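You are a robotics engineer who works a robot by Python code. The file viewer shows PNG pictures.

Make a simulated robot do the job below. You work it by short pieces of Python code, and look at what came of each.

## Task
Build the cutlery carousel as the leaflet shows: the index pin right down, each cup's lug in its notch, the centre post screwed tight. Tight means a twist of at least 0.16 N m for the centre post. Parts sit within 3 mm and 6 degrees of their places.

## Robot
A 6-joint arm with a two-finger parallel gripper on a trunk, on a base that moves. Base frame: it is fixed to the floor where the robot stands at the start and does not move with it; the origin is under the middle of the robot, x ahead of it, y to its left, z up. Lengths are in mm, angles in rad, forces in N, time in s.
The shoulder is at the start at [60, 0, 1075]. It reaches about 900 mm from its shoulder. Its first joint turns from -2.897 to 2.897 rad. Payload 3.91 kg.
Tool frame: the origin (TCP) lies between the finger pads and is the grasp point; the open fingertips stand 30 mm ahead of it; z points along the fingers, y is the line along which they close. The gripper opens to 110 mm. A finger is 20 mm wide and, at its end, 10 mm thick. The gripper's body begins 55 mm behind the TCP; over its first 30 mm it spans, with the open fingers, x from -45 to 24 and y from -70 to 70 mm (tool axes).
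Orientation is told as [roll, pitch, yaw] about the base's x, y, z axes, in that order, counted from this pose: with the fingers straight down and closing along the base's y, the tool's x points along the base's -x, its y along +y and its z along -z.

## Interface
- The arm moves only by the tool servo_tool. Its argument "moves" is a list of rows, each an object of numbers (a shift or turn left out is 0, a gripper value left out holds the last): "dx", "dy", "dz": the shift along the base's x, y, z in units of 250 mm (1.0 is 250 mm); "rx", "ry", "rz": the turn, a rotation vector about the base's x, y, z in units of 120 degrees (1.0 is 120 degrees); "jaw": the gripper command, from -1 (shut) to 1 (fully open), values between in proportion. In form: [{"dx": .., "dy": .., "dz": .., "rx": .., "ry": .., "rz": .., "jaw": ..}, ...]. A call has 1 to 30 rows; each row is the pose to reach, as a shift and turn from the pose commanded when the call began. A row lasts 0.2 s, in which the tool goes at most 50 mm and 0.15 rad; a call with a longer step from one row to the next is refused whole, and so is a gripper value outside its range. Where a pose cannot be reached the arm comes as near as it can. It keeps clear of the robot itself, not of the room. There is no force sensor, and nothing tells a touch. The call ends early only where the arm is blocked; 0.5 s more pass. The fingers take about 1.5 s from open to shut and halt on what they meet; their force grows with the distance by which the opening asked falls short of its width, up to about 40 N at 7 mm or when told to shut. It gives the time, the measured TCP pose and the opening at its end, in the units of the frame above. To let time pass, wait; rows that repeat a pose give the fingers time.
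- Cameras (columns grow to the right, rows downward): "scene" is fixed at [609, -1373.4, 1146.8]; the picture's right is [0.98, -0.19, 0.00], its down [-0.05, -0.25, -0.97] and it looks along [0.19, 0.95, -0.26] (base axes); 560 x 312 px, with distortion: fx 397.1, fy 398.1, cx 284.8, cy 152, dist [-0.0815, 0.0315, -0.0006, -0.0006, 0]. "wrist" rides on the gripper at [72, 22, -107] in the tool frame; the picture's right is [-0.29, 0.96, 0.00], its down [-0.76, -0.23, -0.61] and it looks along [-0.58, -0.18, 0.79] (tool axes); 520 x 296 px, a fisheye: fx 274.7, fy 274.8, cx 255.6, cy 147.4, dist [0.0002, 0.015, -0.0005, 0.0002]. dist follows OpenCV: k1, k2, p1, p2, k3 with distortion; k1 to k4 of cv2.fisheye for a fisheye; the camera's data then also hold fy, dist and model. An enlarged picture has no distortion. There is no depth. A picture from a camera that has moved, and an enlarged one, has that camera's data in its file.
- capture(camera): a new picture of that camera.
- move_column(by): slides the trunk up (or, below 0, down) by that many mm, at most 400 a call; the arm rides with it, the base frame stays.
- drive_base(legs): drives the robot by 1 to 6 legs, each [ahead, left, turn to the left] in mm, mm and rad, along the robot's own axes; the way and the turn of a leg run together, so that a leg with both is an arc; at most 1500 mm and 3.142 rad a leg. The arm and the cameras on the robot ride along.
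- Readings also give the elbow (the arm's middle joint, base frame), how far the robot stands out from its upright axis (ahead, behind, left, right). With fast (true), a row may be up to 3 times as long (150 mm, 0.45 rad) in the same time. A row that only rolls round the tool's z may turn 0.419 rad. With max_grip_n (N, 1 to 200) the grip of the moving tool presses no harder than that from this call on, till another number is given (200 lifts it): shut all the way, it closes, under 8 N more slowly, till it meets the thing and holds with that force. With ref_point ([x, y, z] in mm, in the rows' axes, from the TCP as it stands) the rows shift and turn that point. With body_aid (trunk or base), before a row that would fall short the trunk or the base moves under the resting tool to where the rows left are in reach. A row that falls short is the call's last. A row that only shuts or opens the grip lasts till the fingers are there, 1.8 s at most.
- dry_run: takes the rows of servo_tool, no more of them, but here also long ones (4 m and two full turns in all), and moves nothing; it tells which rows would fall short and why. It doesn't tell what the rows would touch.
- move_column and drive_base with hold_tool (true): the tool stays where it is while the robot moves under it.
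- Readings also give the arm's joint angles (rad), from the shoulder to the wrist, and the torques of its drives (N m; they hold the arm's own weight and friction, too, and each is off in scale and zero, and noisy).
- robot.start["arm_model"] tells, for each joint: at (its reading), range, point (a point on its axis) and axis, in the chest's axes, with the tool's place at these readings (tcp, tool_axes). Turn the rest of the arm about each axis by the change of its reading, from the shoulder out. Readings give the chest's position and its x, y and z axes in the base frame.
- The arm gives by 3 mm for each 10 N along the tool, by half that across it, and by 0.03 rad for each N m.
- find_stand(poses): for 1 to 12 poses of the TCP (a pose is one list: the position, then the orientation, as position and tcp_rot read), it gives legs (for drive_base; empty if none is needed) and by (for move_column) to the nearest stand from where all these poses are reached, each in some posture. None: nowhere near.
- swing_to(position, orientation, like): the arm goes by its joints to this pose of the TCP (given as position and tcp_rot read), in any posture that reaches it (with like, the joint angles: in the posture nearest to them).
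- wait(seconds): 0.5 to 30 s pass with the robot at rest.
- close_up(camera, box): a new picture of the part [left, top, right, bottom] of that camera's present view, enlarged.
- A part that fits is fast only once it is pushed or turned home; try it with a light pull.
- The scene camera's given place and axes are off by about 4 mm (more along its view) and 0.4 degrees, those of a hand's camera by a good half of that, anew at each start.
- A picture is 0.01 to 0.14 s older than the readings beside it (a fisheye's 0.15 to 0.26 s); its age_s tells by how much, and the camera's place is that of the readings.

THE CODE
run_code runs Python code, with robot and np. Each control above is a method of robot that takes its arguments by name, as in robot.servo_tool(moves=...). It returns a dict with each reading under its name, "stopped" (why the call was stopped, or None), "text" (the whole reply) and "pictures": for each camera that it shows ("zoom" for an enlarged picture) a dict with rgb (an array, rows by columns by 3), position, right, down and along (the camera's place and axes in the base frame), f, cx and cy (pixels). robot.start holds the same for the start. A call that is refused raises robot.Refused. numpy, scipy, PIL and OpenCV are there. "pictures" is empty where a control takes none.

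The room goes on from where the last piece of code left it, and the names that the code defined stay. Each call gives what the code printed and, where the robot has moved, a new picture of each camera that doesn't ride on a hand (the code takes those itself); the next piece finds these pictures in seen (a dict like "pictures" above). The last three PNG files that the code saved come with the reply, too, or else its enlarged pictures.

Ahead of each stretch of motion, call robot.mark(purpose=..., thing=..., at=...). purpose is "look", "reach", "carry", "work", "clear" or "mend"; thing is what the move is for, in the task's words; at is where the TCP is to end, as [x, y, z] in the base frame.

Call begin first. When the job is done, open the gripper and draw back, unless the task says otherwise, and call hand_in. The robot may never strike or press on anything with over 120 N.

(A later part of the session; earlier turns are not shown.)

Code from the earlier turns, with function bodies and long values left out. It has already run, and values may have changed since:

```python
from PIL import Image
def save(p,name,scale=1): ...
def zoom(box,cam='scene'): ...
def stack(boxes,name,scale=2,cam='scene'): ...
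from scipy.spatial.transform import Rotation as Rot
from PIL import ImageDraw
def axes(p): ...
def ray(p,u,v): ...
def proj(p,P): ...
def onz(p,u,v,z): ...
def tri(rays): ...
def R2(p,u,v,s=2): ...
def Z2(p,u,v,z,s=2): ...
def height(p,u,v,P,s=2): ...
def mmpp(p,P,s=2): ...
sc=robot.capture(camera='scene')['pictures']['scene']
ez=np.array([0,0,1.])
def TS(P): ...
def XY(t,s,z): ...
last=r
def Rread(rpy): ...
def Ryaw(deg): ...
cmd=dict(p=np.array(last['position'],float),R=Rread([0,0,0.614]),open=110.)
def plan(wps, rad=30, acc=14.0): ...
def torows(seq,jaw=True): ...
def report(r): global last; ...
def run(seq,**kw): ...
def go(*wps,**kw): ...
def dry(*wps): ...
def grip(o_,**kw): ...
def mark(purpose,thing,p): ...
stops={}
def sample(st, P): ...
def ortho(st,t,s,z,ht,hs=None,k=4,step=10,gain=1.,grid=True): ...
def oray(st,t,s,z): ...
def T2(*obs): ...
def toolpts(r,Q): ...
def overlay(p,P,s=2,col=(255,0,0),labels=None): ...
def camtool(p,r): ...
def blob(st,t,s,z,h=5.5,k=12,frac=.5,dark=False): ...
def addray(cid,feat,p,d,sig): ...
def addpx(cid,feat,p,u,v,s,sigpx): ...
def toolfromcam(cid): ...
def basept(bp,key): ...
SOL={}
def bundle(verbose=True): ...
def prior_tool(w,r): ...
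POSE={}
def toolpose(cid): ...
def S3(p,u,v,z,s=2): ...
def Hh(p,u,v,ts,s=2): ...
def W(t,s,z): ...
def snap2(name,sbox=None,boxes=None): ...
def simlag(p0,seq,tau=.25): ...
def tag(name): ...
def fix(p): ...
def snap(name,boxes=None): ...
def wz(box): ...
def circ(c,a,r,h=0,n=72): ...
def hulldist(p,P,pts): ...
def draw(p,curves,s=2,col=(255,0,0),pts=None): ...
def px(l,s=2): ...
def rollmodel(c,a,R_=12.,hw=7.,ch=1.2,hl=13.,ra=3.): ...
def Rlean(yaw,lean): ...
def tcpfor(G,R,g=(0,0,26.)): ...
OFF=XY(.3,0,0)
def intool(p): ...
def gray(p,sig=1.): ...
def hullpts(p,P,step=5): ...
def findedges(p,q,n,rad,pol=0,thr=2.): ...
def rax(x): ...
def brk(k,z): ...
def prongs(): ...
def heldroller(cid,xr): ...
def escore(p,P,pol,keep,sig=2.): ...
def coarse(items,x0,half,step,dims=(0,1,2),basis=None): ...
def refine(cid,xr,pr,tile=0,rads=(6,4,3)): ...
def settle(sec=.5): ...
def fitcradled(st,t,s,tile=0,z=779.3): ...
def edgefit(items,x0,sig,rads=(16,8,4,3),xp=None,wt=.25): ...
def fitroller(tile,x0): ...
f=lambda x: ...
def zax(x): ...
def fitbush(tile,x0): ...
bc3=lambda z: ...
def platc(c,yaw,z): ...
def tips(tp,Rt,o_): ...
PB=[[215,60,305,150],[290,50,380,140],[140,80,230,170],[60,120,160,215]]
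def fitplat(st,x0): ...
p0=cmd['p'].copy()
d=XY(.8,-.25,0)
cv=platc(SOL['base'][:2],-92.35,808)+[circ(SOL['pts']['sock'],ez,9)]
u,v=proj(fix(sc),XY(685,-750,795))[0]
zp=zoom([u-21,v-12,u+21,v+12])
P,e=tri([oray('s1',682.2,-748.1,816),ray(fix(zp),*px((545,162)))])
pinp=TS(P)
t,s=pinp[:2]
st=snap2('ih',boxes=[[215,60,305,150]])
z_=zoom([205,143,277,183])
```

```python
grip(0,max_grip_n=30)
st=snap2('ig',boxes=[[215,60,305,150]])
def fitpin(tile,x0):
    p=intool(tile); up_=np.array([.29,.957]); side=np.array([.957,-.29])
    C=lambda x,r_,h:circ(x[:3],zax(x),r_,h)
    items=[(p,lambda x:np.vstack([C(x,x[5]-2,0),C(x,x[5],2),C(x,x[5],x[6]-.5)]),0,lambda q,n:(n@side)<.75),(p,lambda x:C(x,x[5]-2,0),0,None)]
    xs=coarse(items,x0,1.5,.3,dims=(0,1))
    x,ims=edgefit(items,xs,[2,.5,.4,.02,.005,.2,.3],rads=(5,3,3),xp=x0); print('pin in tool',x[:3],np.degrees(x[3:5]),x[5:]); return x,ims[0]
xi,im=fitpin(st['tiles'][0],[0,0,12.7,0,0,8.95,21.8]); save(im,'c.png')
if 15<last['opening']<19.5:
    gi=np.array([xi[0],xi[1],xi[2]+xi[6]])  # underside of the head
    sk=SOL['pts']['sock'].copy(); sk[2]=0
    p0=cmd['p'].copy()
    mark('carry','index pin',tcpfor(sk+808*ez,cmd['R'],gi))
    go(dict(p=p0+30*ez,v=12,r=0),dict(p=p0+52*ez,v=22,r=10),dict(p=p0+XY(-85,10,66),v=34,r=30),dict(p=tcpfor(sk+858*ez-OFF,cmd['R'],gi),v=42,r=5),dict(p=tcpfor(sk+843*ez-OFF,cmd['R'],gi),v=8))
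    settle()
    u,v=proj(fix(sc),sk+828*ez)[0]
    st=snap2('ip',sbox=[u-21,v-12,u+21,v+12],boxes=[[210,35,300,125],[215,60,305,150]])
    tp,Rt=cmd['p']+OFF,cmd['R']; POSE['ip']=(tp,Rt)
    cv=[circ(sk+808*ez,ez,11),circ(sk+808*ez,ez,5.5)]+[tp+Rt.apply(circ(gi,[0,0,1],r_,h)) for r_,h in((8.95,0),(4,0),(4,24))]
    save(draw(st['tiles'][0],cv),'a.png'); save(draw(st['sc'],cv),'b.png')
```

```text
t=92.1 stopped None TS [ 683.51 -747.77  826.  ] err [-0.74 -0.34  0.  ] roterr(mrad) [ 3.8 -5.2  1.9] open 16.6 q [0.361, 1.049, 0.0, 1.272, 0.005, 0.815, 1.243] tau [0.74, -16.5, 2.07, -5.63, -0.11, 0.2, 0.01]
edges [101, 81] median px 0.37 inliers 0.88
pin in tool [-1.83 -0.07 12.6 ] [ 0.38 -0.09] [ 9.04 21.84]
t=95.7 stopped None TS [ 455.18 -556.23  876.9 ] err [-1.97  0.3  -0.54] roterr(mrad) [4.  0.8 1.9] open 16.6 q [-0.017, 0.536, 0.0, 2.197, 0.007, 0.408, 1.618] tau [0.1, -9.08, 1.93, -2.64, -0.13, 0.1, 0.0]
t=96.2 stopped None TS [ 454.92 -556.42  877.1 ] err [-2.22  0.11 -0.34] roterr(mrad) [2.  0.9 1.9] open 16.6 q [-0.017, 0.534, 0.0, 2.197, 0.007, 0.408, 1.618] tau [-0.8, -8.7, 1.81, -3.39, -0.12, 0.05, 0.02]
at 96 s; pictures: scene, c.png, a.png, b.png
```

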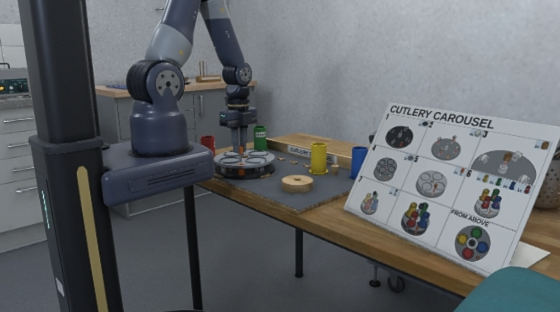

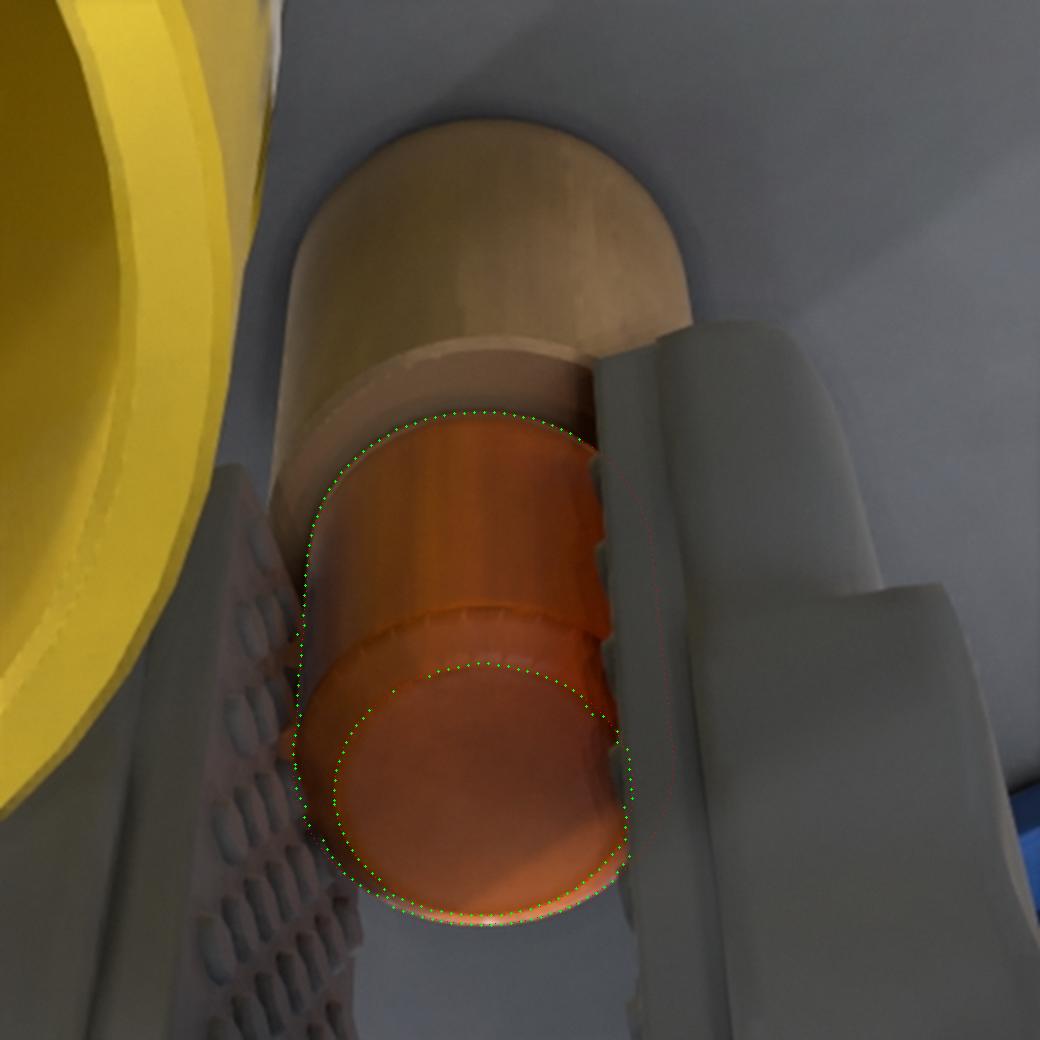

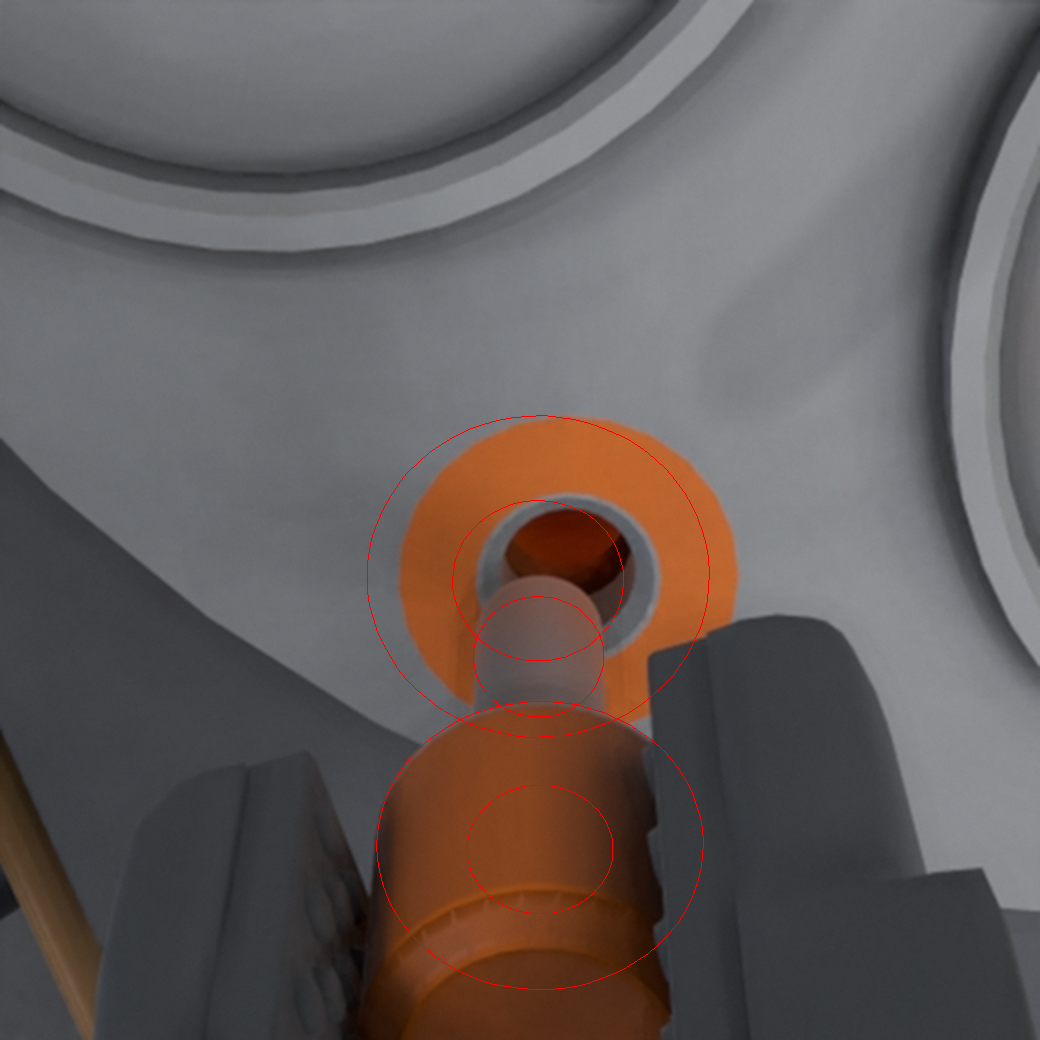

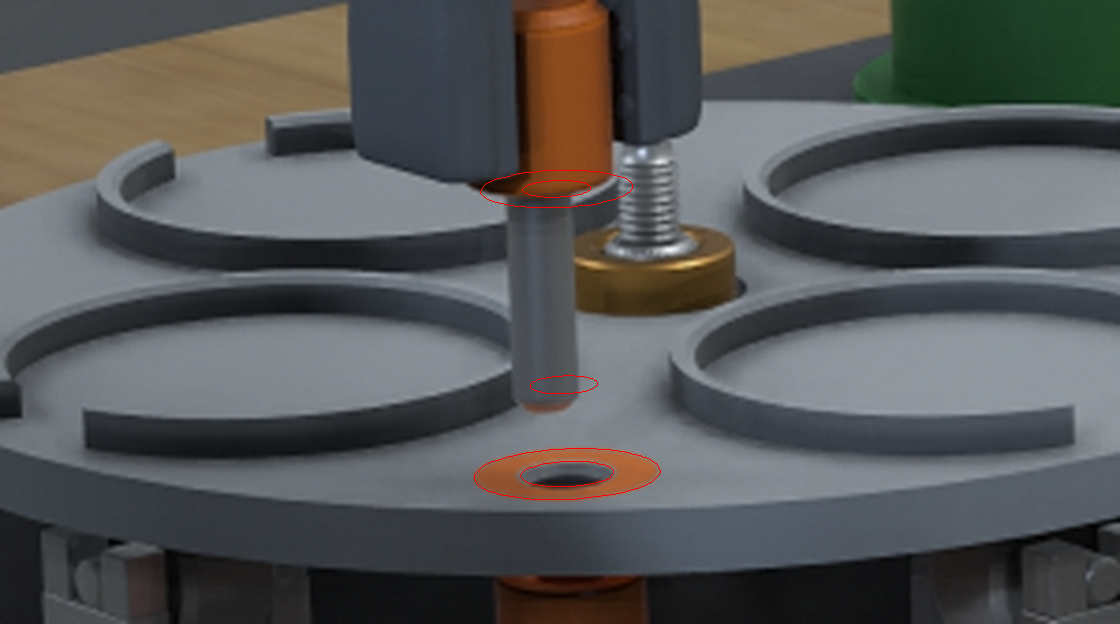

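```python
p0=cmd['p'].copy(); d=XY(1.7,-.85,0)
go(dict(p=p0+d-3*ez,v=3,r=1),dict(p=p0+d-24*ez,v=5))
u,v=proj(fix(sc),sk+812*ez)[0]
st=snap2('iq',sbox=[u-21,v-12,u+21,v+12],boxes=[[215,60,305,150]])
tp,Rt=cmd['p']+OFF-d,cmd['R']; POSE['iq']=(tp,Rt)
cv=[circ(sk+808*ez,ez,11),circ(sk+808*ez,ez,5.5)]+[tp+Rt.apply(circ(gi,[0,0,1],r_,h)) for r_,h in((8.95,0),)]
save(draw(st['tiles'][0],cv),'a.png'); save(draw(st['sc'],cv),'b.png')
```

```text
t=97.9 stopped None TS [ 456.92 -557.23  853.7 ] err [-1.92  0.16  0.26] roterr(mrad) [2.1 1.9 1.9] open 16.6 q [-0.012, 0.627, 0.0, 2.19, 0.009, 0.326, 1.611] tau [-1.69, -9.29, 2.28, -3.16, -0.17, -0.07, 0.05]
at 98 s; pictures: scene, a.png, b.png
```

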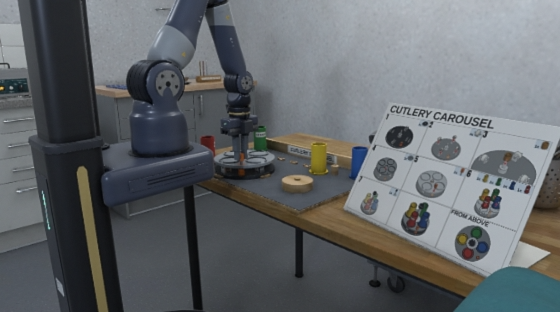

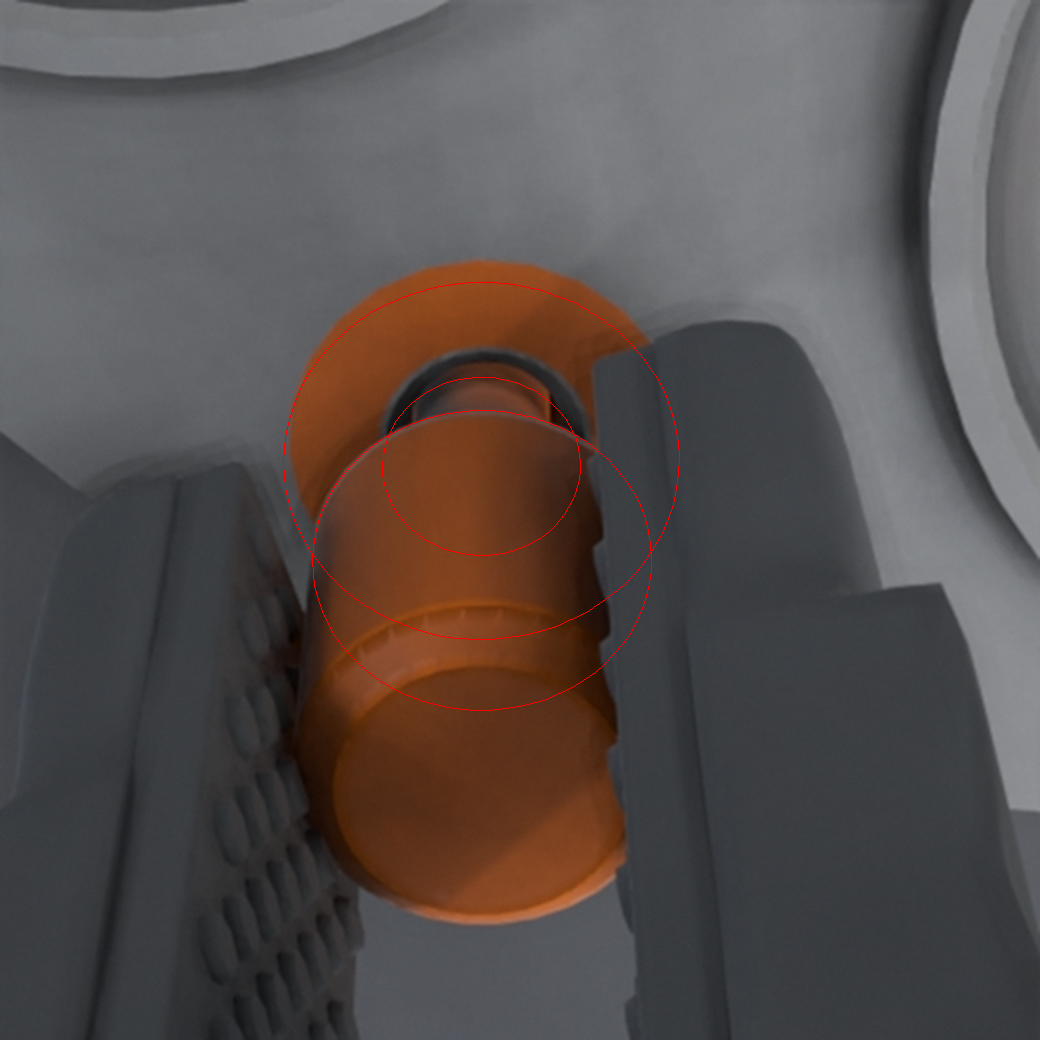

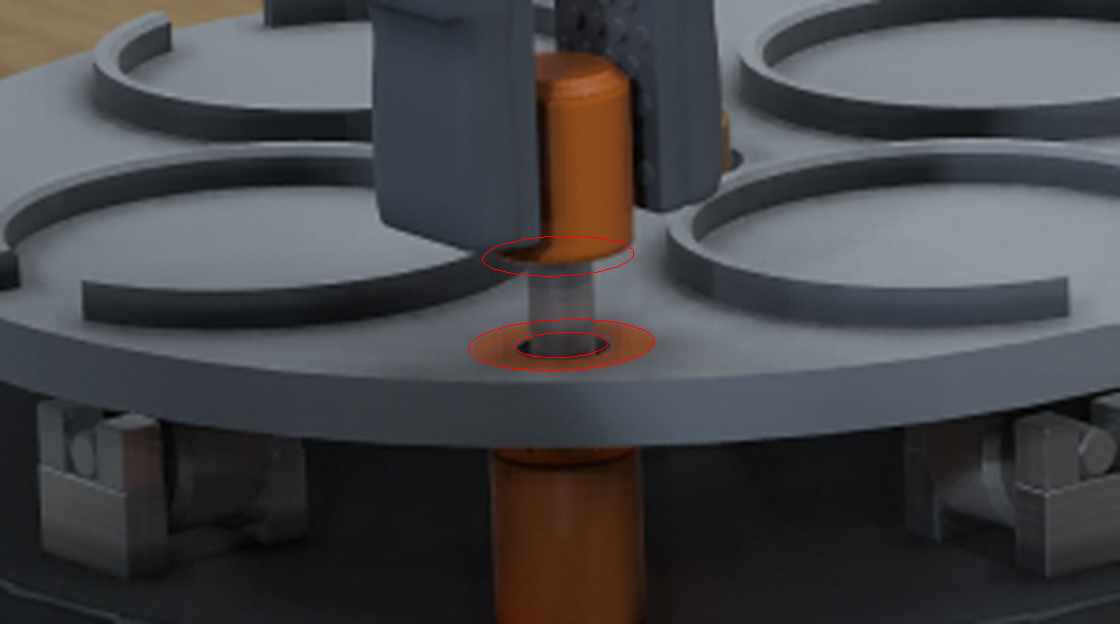

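```python
mark('work','index pin',cmd['p']-14.5*ez)
go(dict(p=cmd['p']-14.5*ez,v=4))
settle()
st=snap2('ir',sbox=[u-21,v-12,u+21,v+12],boxes=[[215,60,305,150]])
cv=[circ(sk+808*ez,ez,9),circ(sk+829.8*ez,ez,7)]
save(st['tiles'][0],'a.png',2); save(draw(st['sc'],cv),'b.png')
x2,im=fitpin(st['tiles'][0],xi)
```

```text
t=99.0 stopped None TS [ 458.78 -557.19  840.9 ] err [-0.06  0.19  1.96] roterr(mrad) [1.1 2.  0.9] open 16.6 q [-0.012, 0.677, 0.0, 2.185, 0.007, 0.281, 1.614] tau [-1.58, -8.52, 1.79, -2.84, 0.05, -0.43, -0.01]
t=99.5 stopped None TS [ 458.78 -557.19  840.9 ] err [-0.06  0.19  1.96] roterr(mrad) [3.  0.9 2.9] open 16.6 q [-0.014, 0.677, 0.0, 2.187, 0.005, 0.281, 1.616] tau [-1.04, -9.07, 2.0, -3.13, 0.02, -0.34, 0.08]
edges [97, 75] median px 0.28 inliers 0.83
pin in tool [-1.77 -0.1  12.59] [ 0.33 -0.03] [ 9.03 21.89]
at 100 s; pictures: scene, a.png, b.png
```

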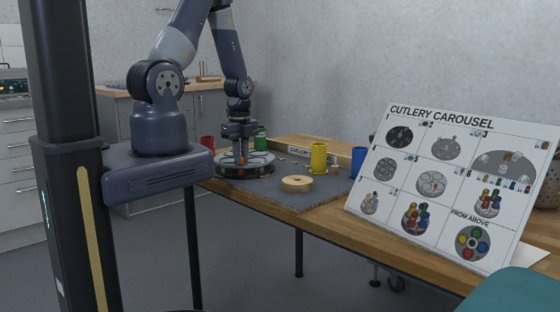

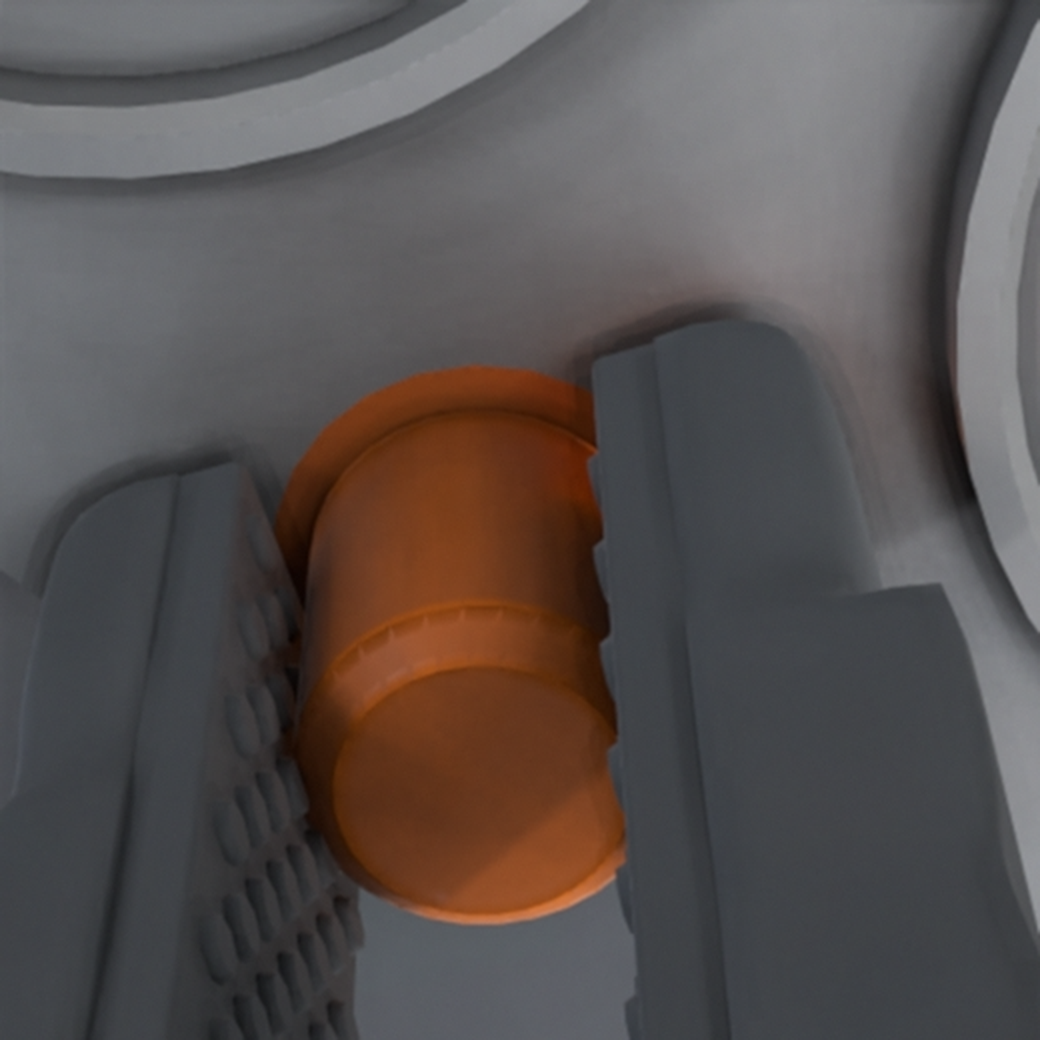

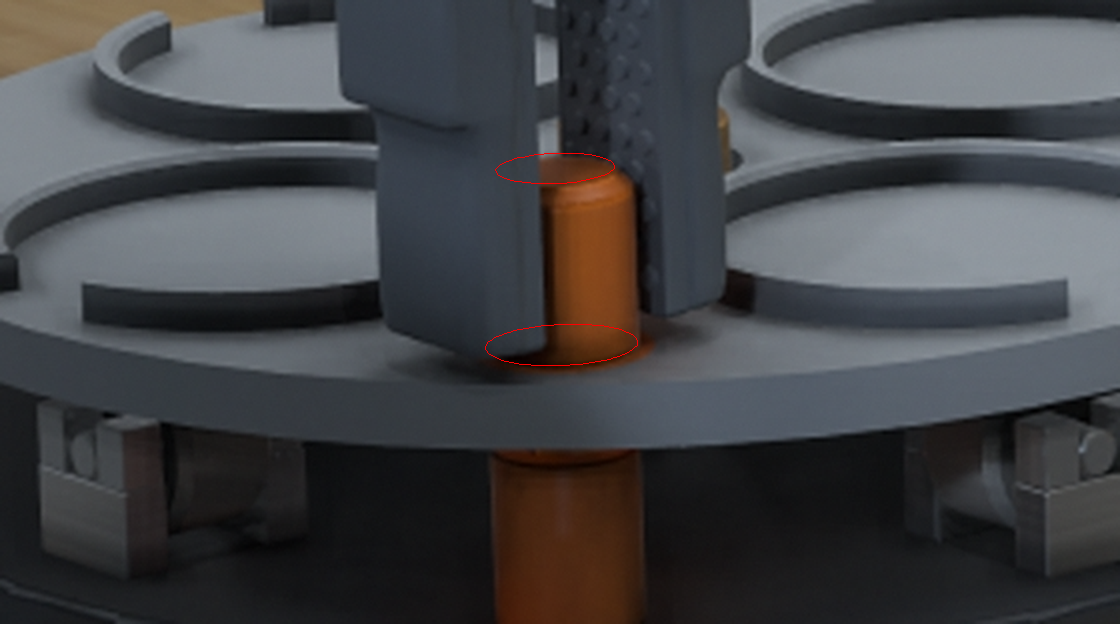

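```python
save(np.vstack([np.hstack([ortho('r3g',672,-695,768.3,45,k=7),ortho('r2h',739,-337,768.3,45,k=7)]),np.hstack([ortho('s2',492,-335,768.3,45,k=7),ortho('s1',711,-822,768.3,45,k=7)])]),'a.png')
zl=zoom([335,95,420,215]); save(zl,'b.png',2)
P,e=tri([ray(fix(sc),345,207),ray(fix(stops['s1']['w']),232,54.5)]); print('leaflet bottom corner',TS(P),e)
P,e=tri([ray(fix(sc),490,276),ray(fix(stops['s1']['w']),25,90)]); print('leaflet bottom right',TS(P),e)
o_,d_=ray(fix(sc),389,103); print([TS(o_+d_*k).round() for k in (950,1000,1050,1100,1150)])
print([TS(onz(fix(stops['s1']['w']),232,193,z)) for z in (850,900,950)], TS(onz(fix(stops['s1']['w']),243,154,757)))
```

```text
leaflet bottom corner [ 488.18 -925.58  757.59] [2.5, 2.5]
leaflet bottom right [  387.64 -1316.39   766.26] [3.8, 3.8]
[array([  525., -1017.,  1029.]), array([ 568., -993., 1023.]), array([ 611., -969., 1016.]), array([ 655., -945., 1010.]), array([ 698., -921., 1004.])]
[array([ 668.34, -983.17,  850.  ]), array([ 618.84, -961.19,  900.  ]), array([ 569.35, -939.21,  950.  ])] [ 668.55 -968.22  757.  ]
at 100 s; pictures: a.png, b.png
```

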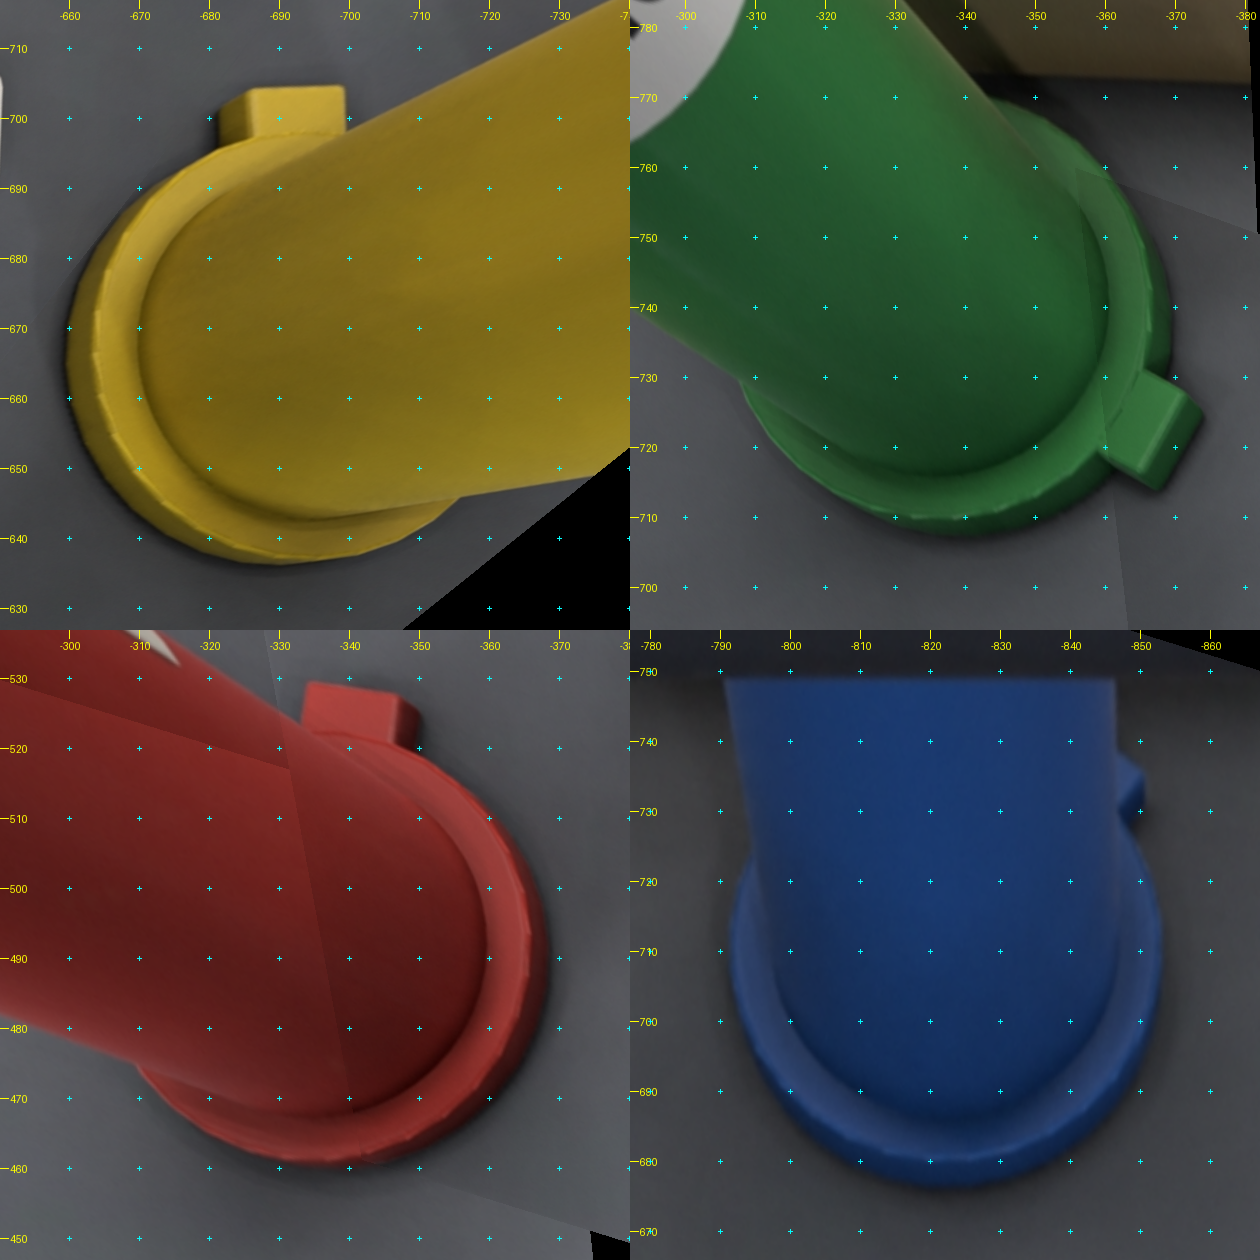

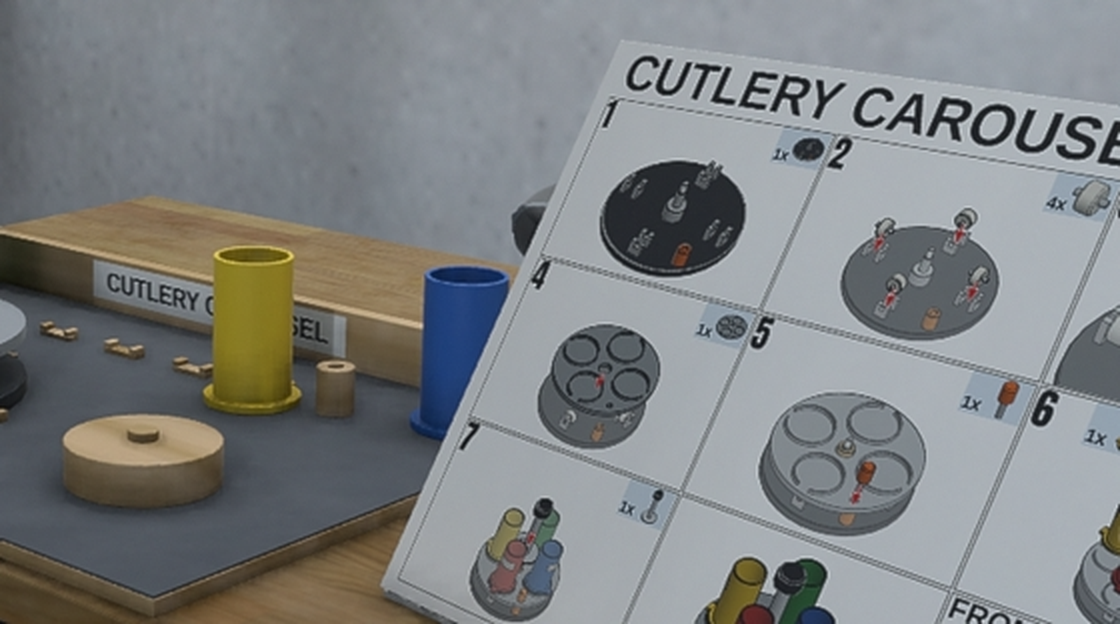

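```python
CUPS=dict(yellow=(667.7,-694.2,2.6,1),green=(740.2,-336.0,-121.,0),blue=(711.2,-822.2,-40.,3),red=(491.5,-335.2,-8.2,2))
mark('clear','index pin',cmd['p']+30*ez)
grip(25)
t,s,la,k=CUPS['yellow']
mark('reach','yellow cup',W(t,s,852))
go(dict(p=cmd['p']+28*ez,v=20,r=0),dict(p=cmd['p']+62*ez,v=28,r=20,open=34),dict(p=W(t,s,908),open=68,v=40,r=10),dict(p=W(t,s,852),v=14))
CB=[[215,20,305,110],[255,10,345,100],[175,30,265,120],[190,90,320,200]]
u,v=proj(fix(sc),XY(t,s,812))[0]
st=snap2('yh',sbox=[u-38,v-22,u+38,v+22],boxes=CB)
save(st['w'],'a.png',2); save(st['sc'],'b.png',2)
u,v=proj(fix(sc),sk+812*ez)[0]; save(draw(zoom([u-21,v-12,u+21,v+12]),cv),'c.png')
```

```text
t=100.2 stopped None TS [ 458.78 -558.41  838.8 ] err [-0.06 -1.03 -0.14] roterr(mrad) [1.  1.  2.9] open 24.7 q [-0.014, 0.684, 0.0, 2.183, 0.003, 0.276, 1.616] tau [-0.27, -10.38, 2.08, -1.32, 0.06, 0.09, -0.01]
t=103.6 stopped None TS [ 666.91 -693.44  852.4 ] err [-0.49  0.76  0.4 ] roterr(mrad) [2.2 4.9 0.9] open 67.8 q [0.271, 0.939, 0.0, 1.407, 0.0, 0.799, 1.337] tau [-0.39, -15.75, 1.93, -6.37, -0.11, -0.01, 0.04]
at 104 s; pictures: scene, a.png, b.png, c.png
```

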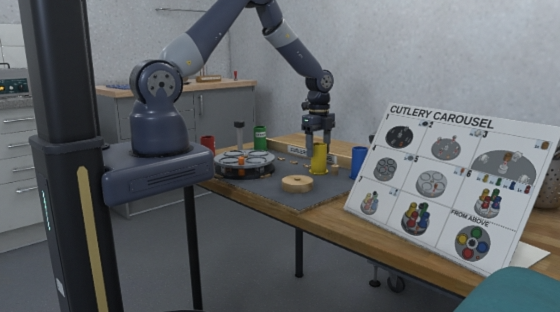

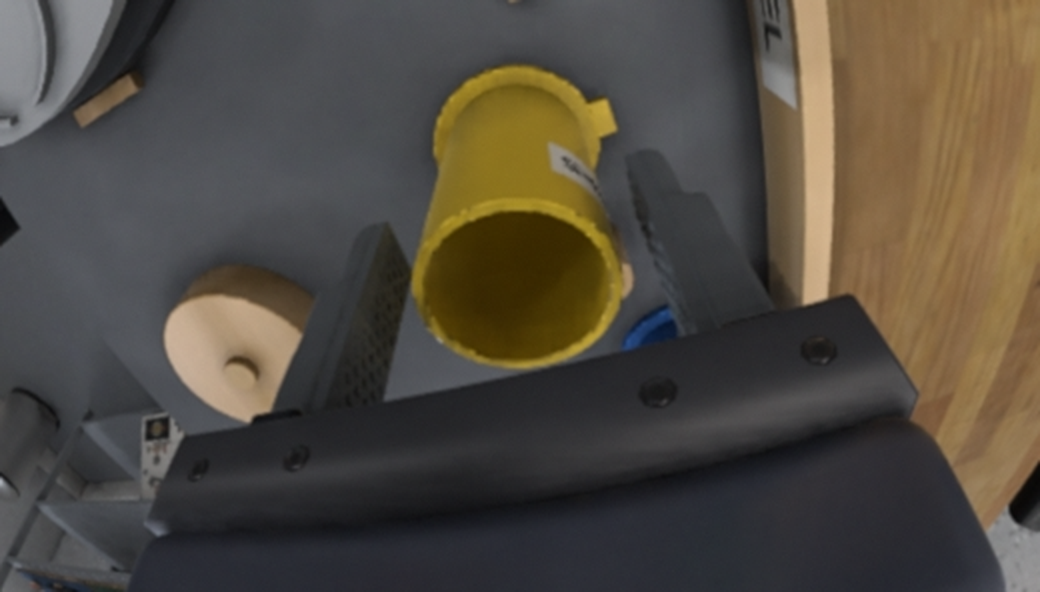

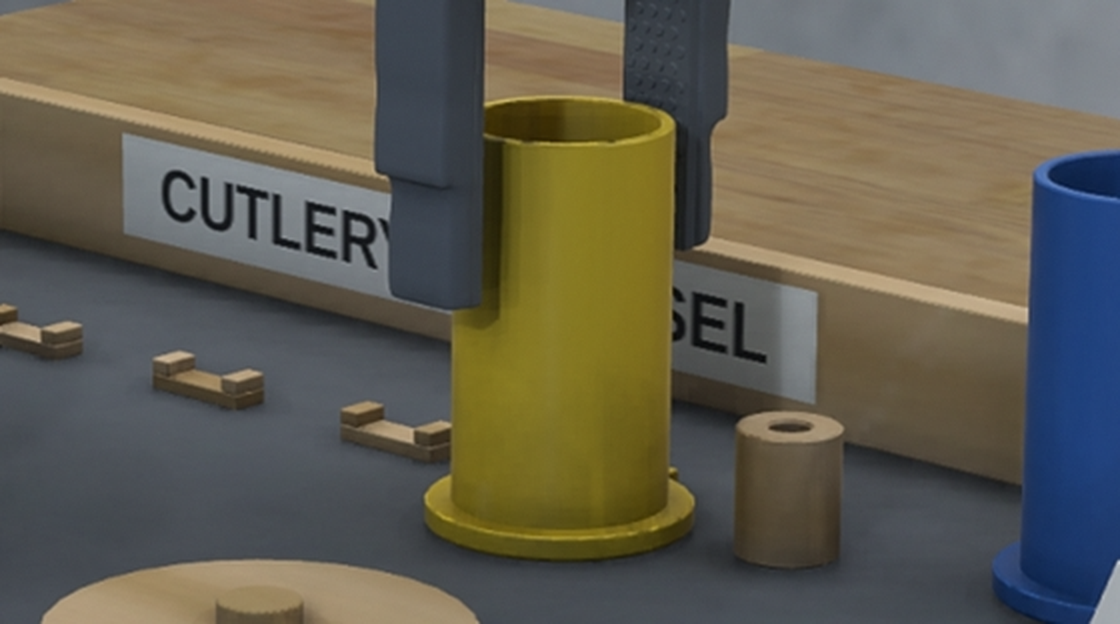

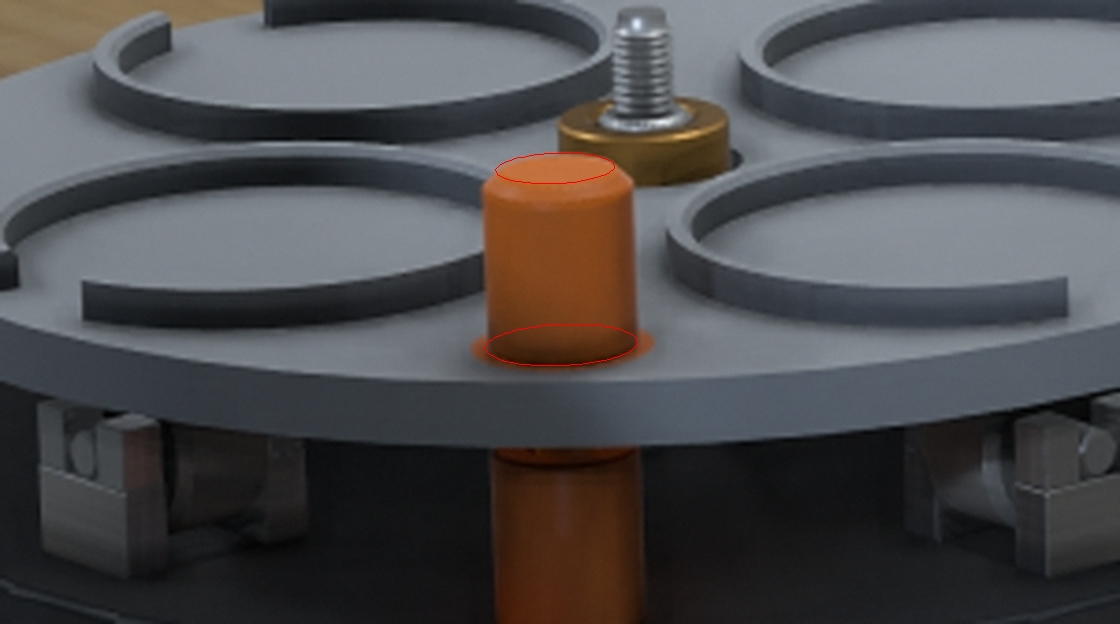

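```python
grip(0,max_grip_n=25)
st=snap2('yg',boxes=CB)
def orthotool(st,x,y,z,h,k=8):
    T=dict(tiles=[intool(t_) for t_ in st['tiles']]); n=int(2*h*k); a_=-h+(np.arange(n)+.5)/k
    Y,X=np.meshgrid(y-a_,x+a_); P=np.c_[X.ravel(),Y.ravel(),np.full(n*n,z)]
    im=Image.fromarray(np.clip(sample(T,P),0,255).reshape(n,n,3).astype(np.uint8)); d=ImageDraw.Draw(im)
    for gx in np.arange(-60,61,10):
        for gy in np.arange(-60,61,10):
            v_,u_=(gx-x+h)*k-.5,(y-gy+h)*k-.5; d.line([(u_-2,v_),(u_+2,v_)],fill=(0,255,255)); d.line([(u_,v_-2),(u_,v_+2)],fill=(0,255,255))
        d.text((2,(gx-x+h)*k-5),'%d'%gx,fill=(255,255,0)); d.text(((y-gx+h)*k-6,2),'%d'%gx,fill=(255,255,0))
    return np.array(im)
def cupR(x): return Rot.from_rotvec([x[3],x[4],0])
def cupc(x,r_,h): return x[:3]+cupR(x).apply(circ([0,0,-h],[0,0,1],r_,n=120))   # h above the cup's foot
def lugr(x,h,r0=29.5,r1=36.8,w=6.5):
    u_=np.array([np.cos(x[5]),np.sin(x[5]),0]); v_=np.array([-u_[1],u_[0],0])
    return x[:3]+cupR(x).apply([u_*a_+v_*b_+[0,0,-h] for a_,b_ in((r0,w),(r1,w),(r1,-w),(r0,-w))])
zb=last['position'][2]-763.3
la_t=lambda la,R: np.arctan2(*(R.inv().apply(XY(np.cos(np.radians(la)),np.sin(np.radians(la)),0))[1::-1]))
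x0=np.array([0,0,zb,0,0,la_t(la,cmd['R'])])
def drawT(p,curves,s=2): return draw(intool(p),curves,s)
cvs=[cupc(x0,30.5,5),cupc(x0,30.5,0),cupc(x0,25,94),cupc(x0,22,94),lugr(x0,5)]
save(np.hstack([drawT(st['tiles'][k],cvs) for k in (1,3)]),'a.png',.8); save(orthotool(st,0,0,zb-5,45,k=10),'b.png')
```

```text
t=104.8 stopped None TS [ 667.34 -693.    852.  ] err [-0.06  1.2   0.  ] roterr(mrad) [ 1.8 -4.1  0.9] open 49.3 q [0.271, 0.935, 0.0, 1.412, 0.003, 0.791, 1.333] tau [0.32, -14.67, 1.91, -5.59, -0.13, 0.18, -0.07]
at 105 s; pictures: scene, a.png, b.png
```

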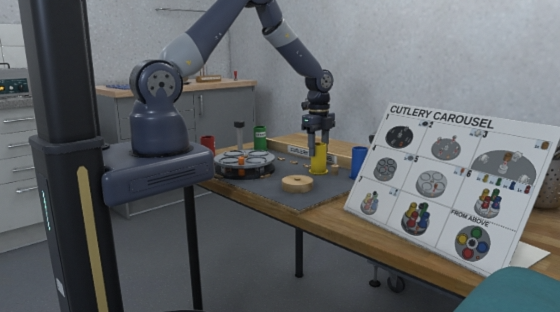

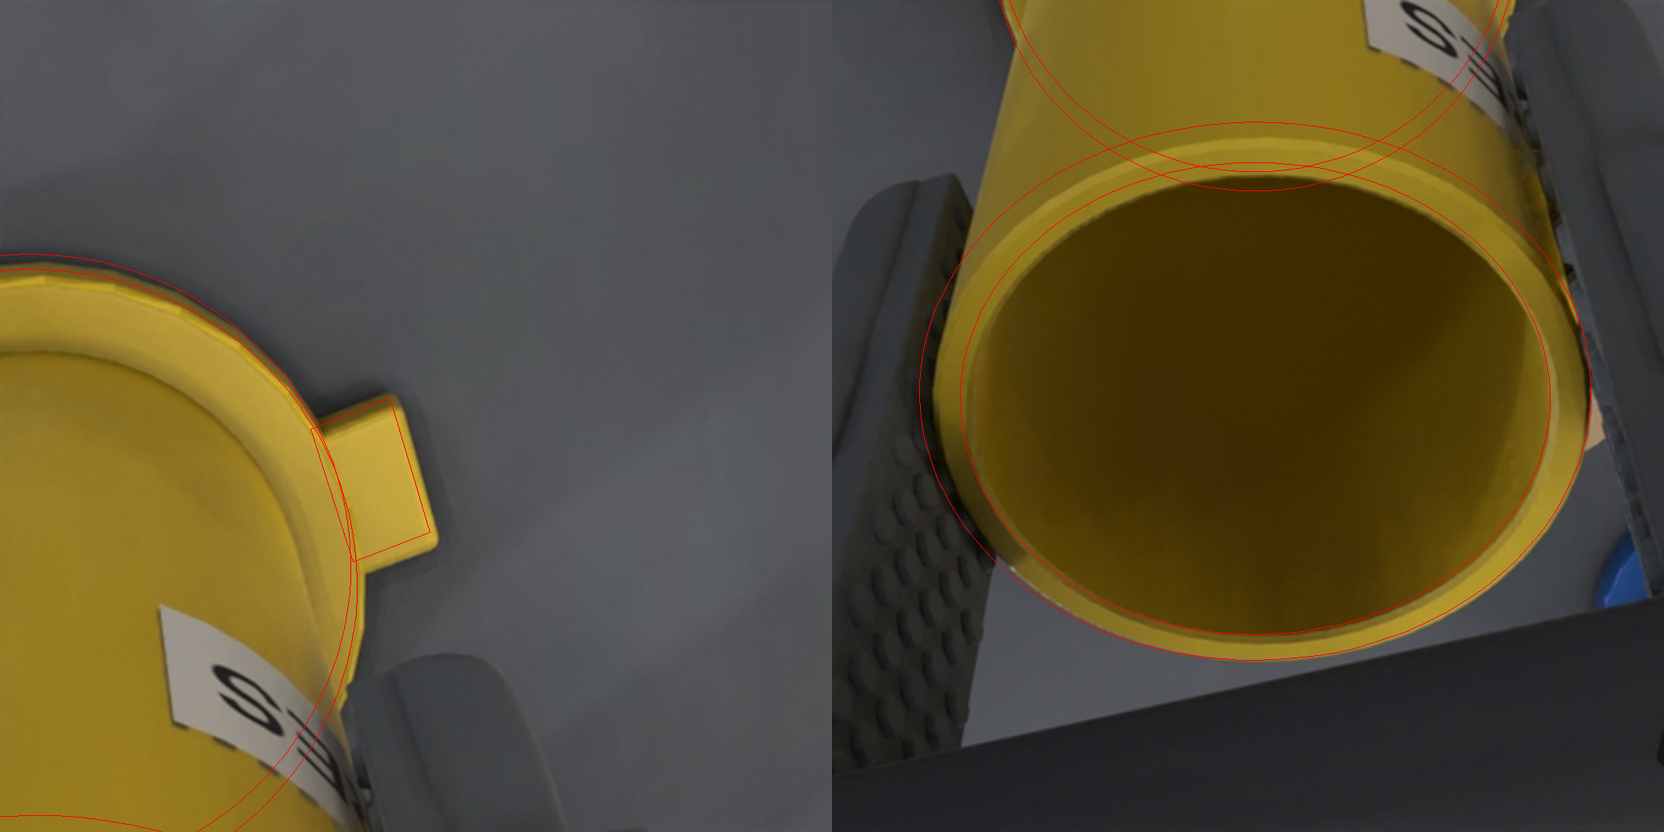

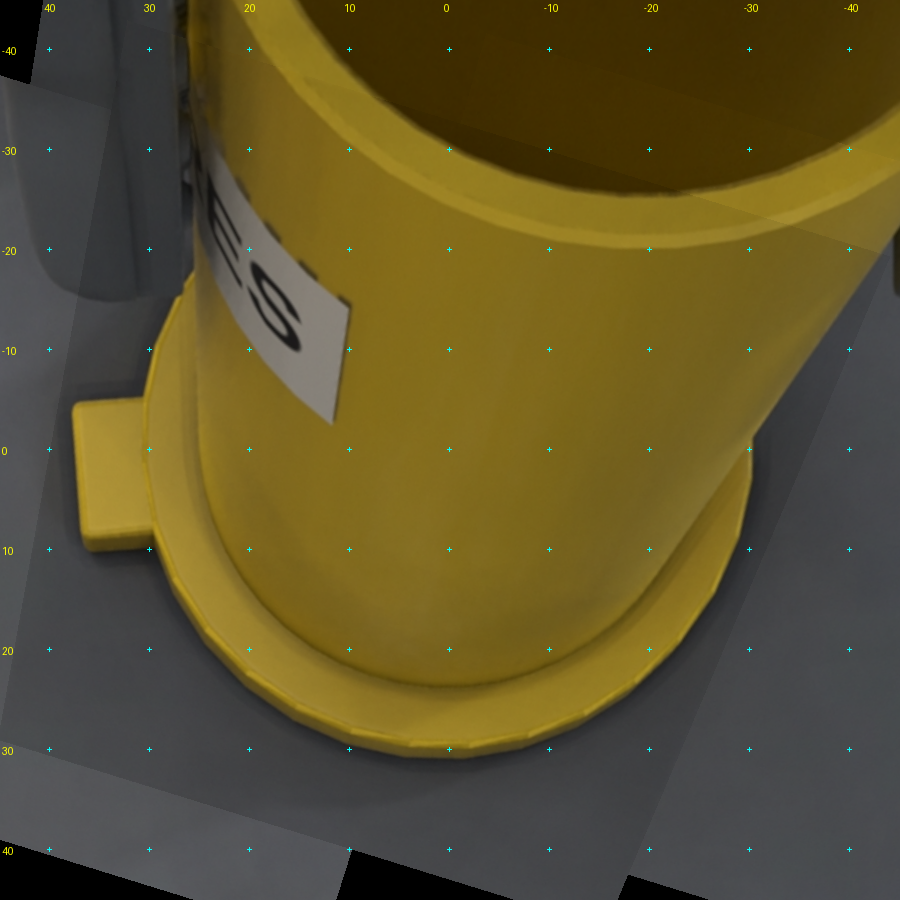

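```python
def fitcup(st,x0,tl=(0,1,2),top=3):
    T=[intool(t_) for t_ in st['tiles']]; up_=np.array([.29,.957]); items=[]
    fl=lambda x:np.vstack([cupc(x,x[6]-.4,0),cupc(x,x[6],.4),cupc(x,x[6],4.6),cupc(x,x[6]-.4,5)])
    lg=lambda x:np.vstack([lugr(x,.2,r1=x[7]),lugr(x,4.8,r1=x[7])])
    for k in tl:
        p=T[k]
        def keepfl(q,n,p=p):
            L=proj(p,lg(x0)).mean(0); return (n[:,1]<-.05)&(np.linalg.norm(q-L,axis=1)>62)
        def keeplg(q,n,p=p):
            return (hulldist(p,fl(x0),q)>9)&(hulldist(p,np.vstack([cupc(x0,25,5),cupc(x0,25,94)]),q)>9)
        items+=[(p,fl,0,keepfl),(p,lg,0,keeplg)]
    items+=[(T[top],lambda x:cupc(x,x[8],93.6),0,lambda q,n:n[:,1]<-.5),(T[top],lambda x:np.vstack([cupc(x,24.8,93),cupc(x,24.3,93.6)]),0,lambda q,n:n[:,1]>.7)]
    items=[it for it in items if it[3](*hullpts(it[0],it[1](x0))).sum()>0]
    x,ims=edgefit(items,x0,[2,1,.4,.01,.02,.1,.3,.4,.3],rads=(12,6,4,3)); print('cup in tool',x[:3],np.degrees(x[3:6]),x[6:]); return x,ims
xc,ims=fitcup(st,np.r_[x0,30.5,37,21.8]); save(np.hstack([ims[0],ims[1]]),'c.png',.8)
PYAW=-2.35
def ringc(k,z): a_=np.radians(PYAW+90*k); return XY(SOL['base'][0]+59.9*np.cos(a_),SOL['base'][1]+59.9*np.sin(a_),z)
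def placeyaw(xc,k):  # heading at which the lug points out along ring k
    return PYAW+90*k-(180-np.degrees(xc[5]))
print(placeyaw(xc,1), TS(Ryaw(placeyaw(xc,1)).apply([np.cos(xc[5]),np.sin(xc[5]),0])))
```

```text
edges [109, 40, 43, 37, 76, 0, 78, 72] median px 0.33 inliers 0.93
cup in tool [-0.74  0.37 88.31] [-0.14  0.11 85.39] [30.61 37.1  21.9 ]
-6.9592016882021 [0.04 1.   0.  ]
at 105 s; pictures: c.png
```

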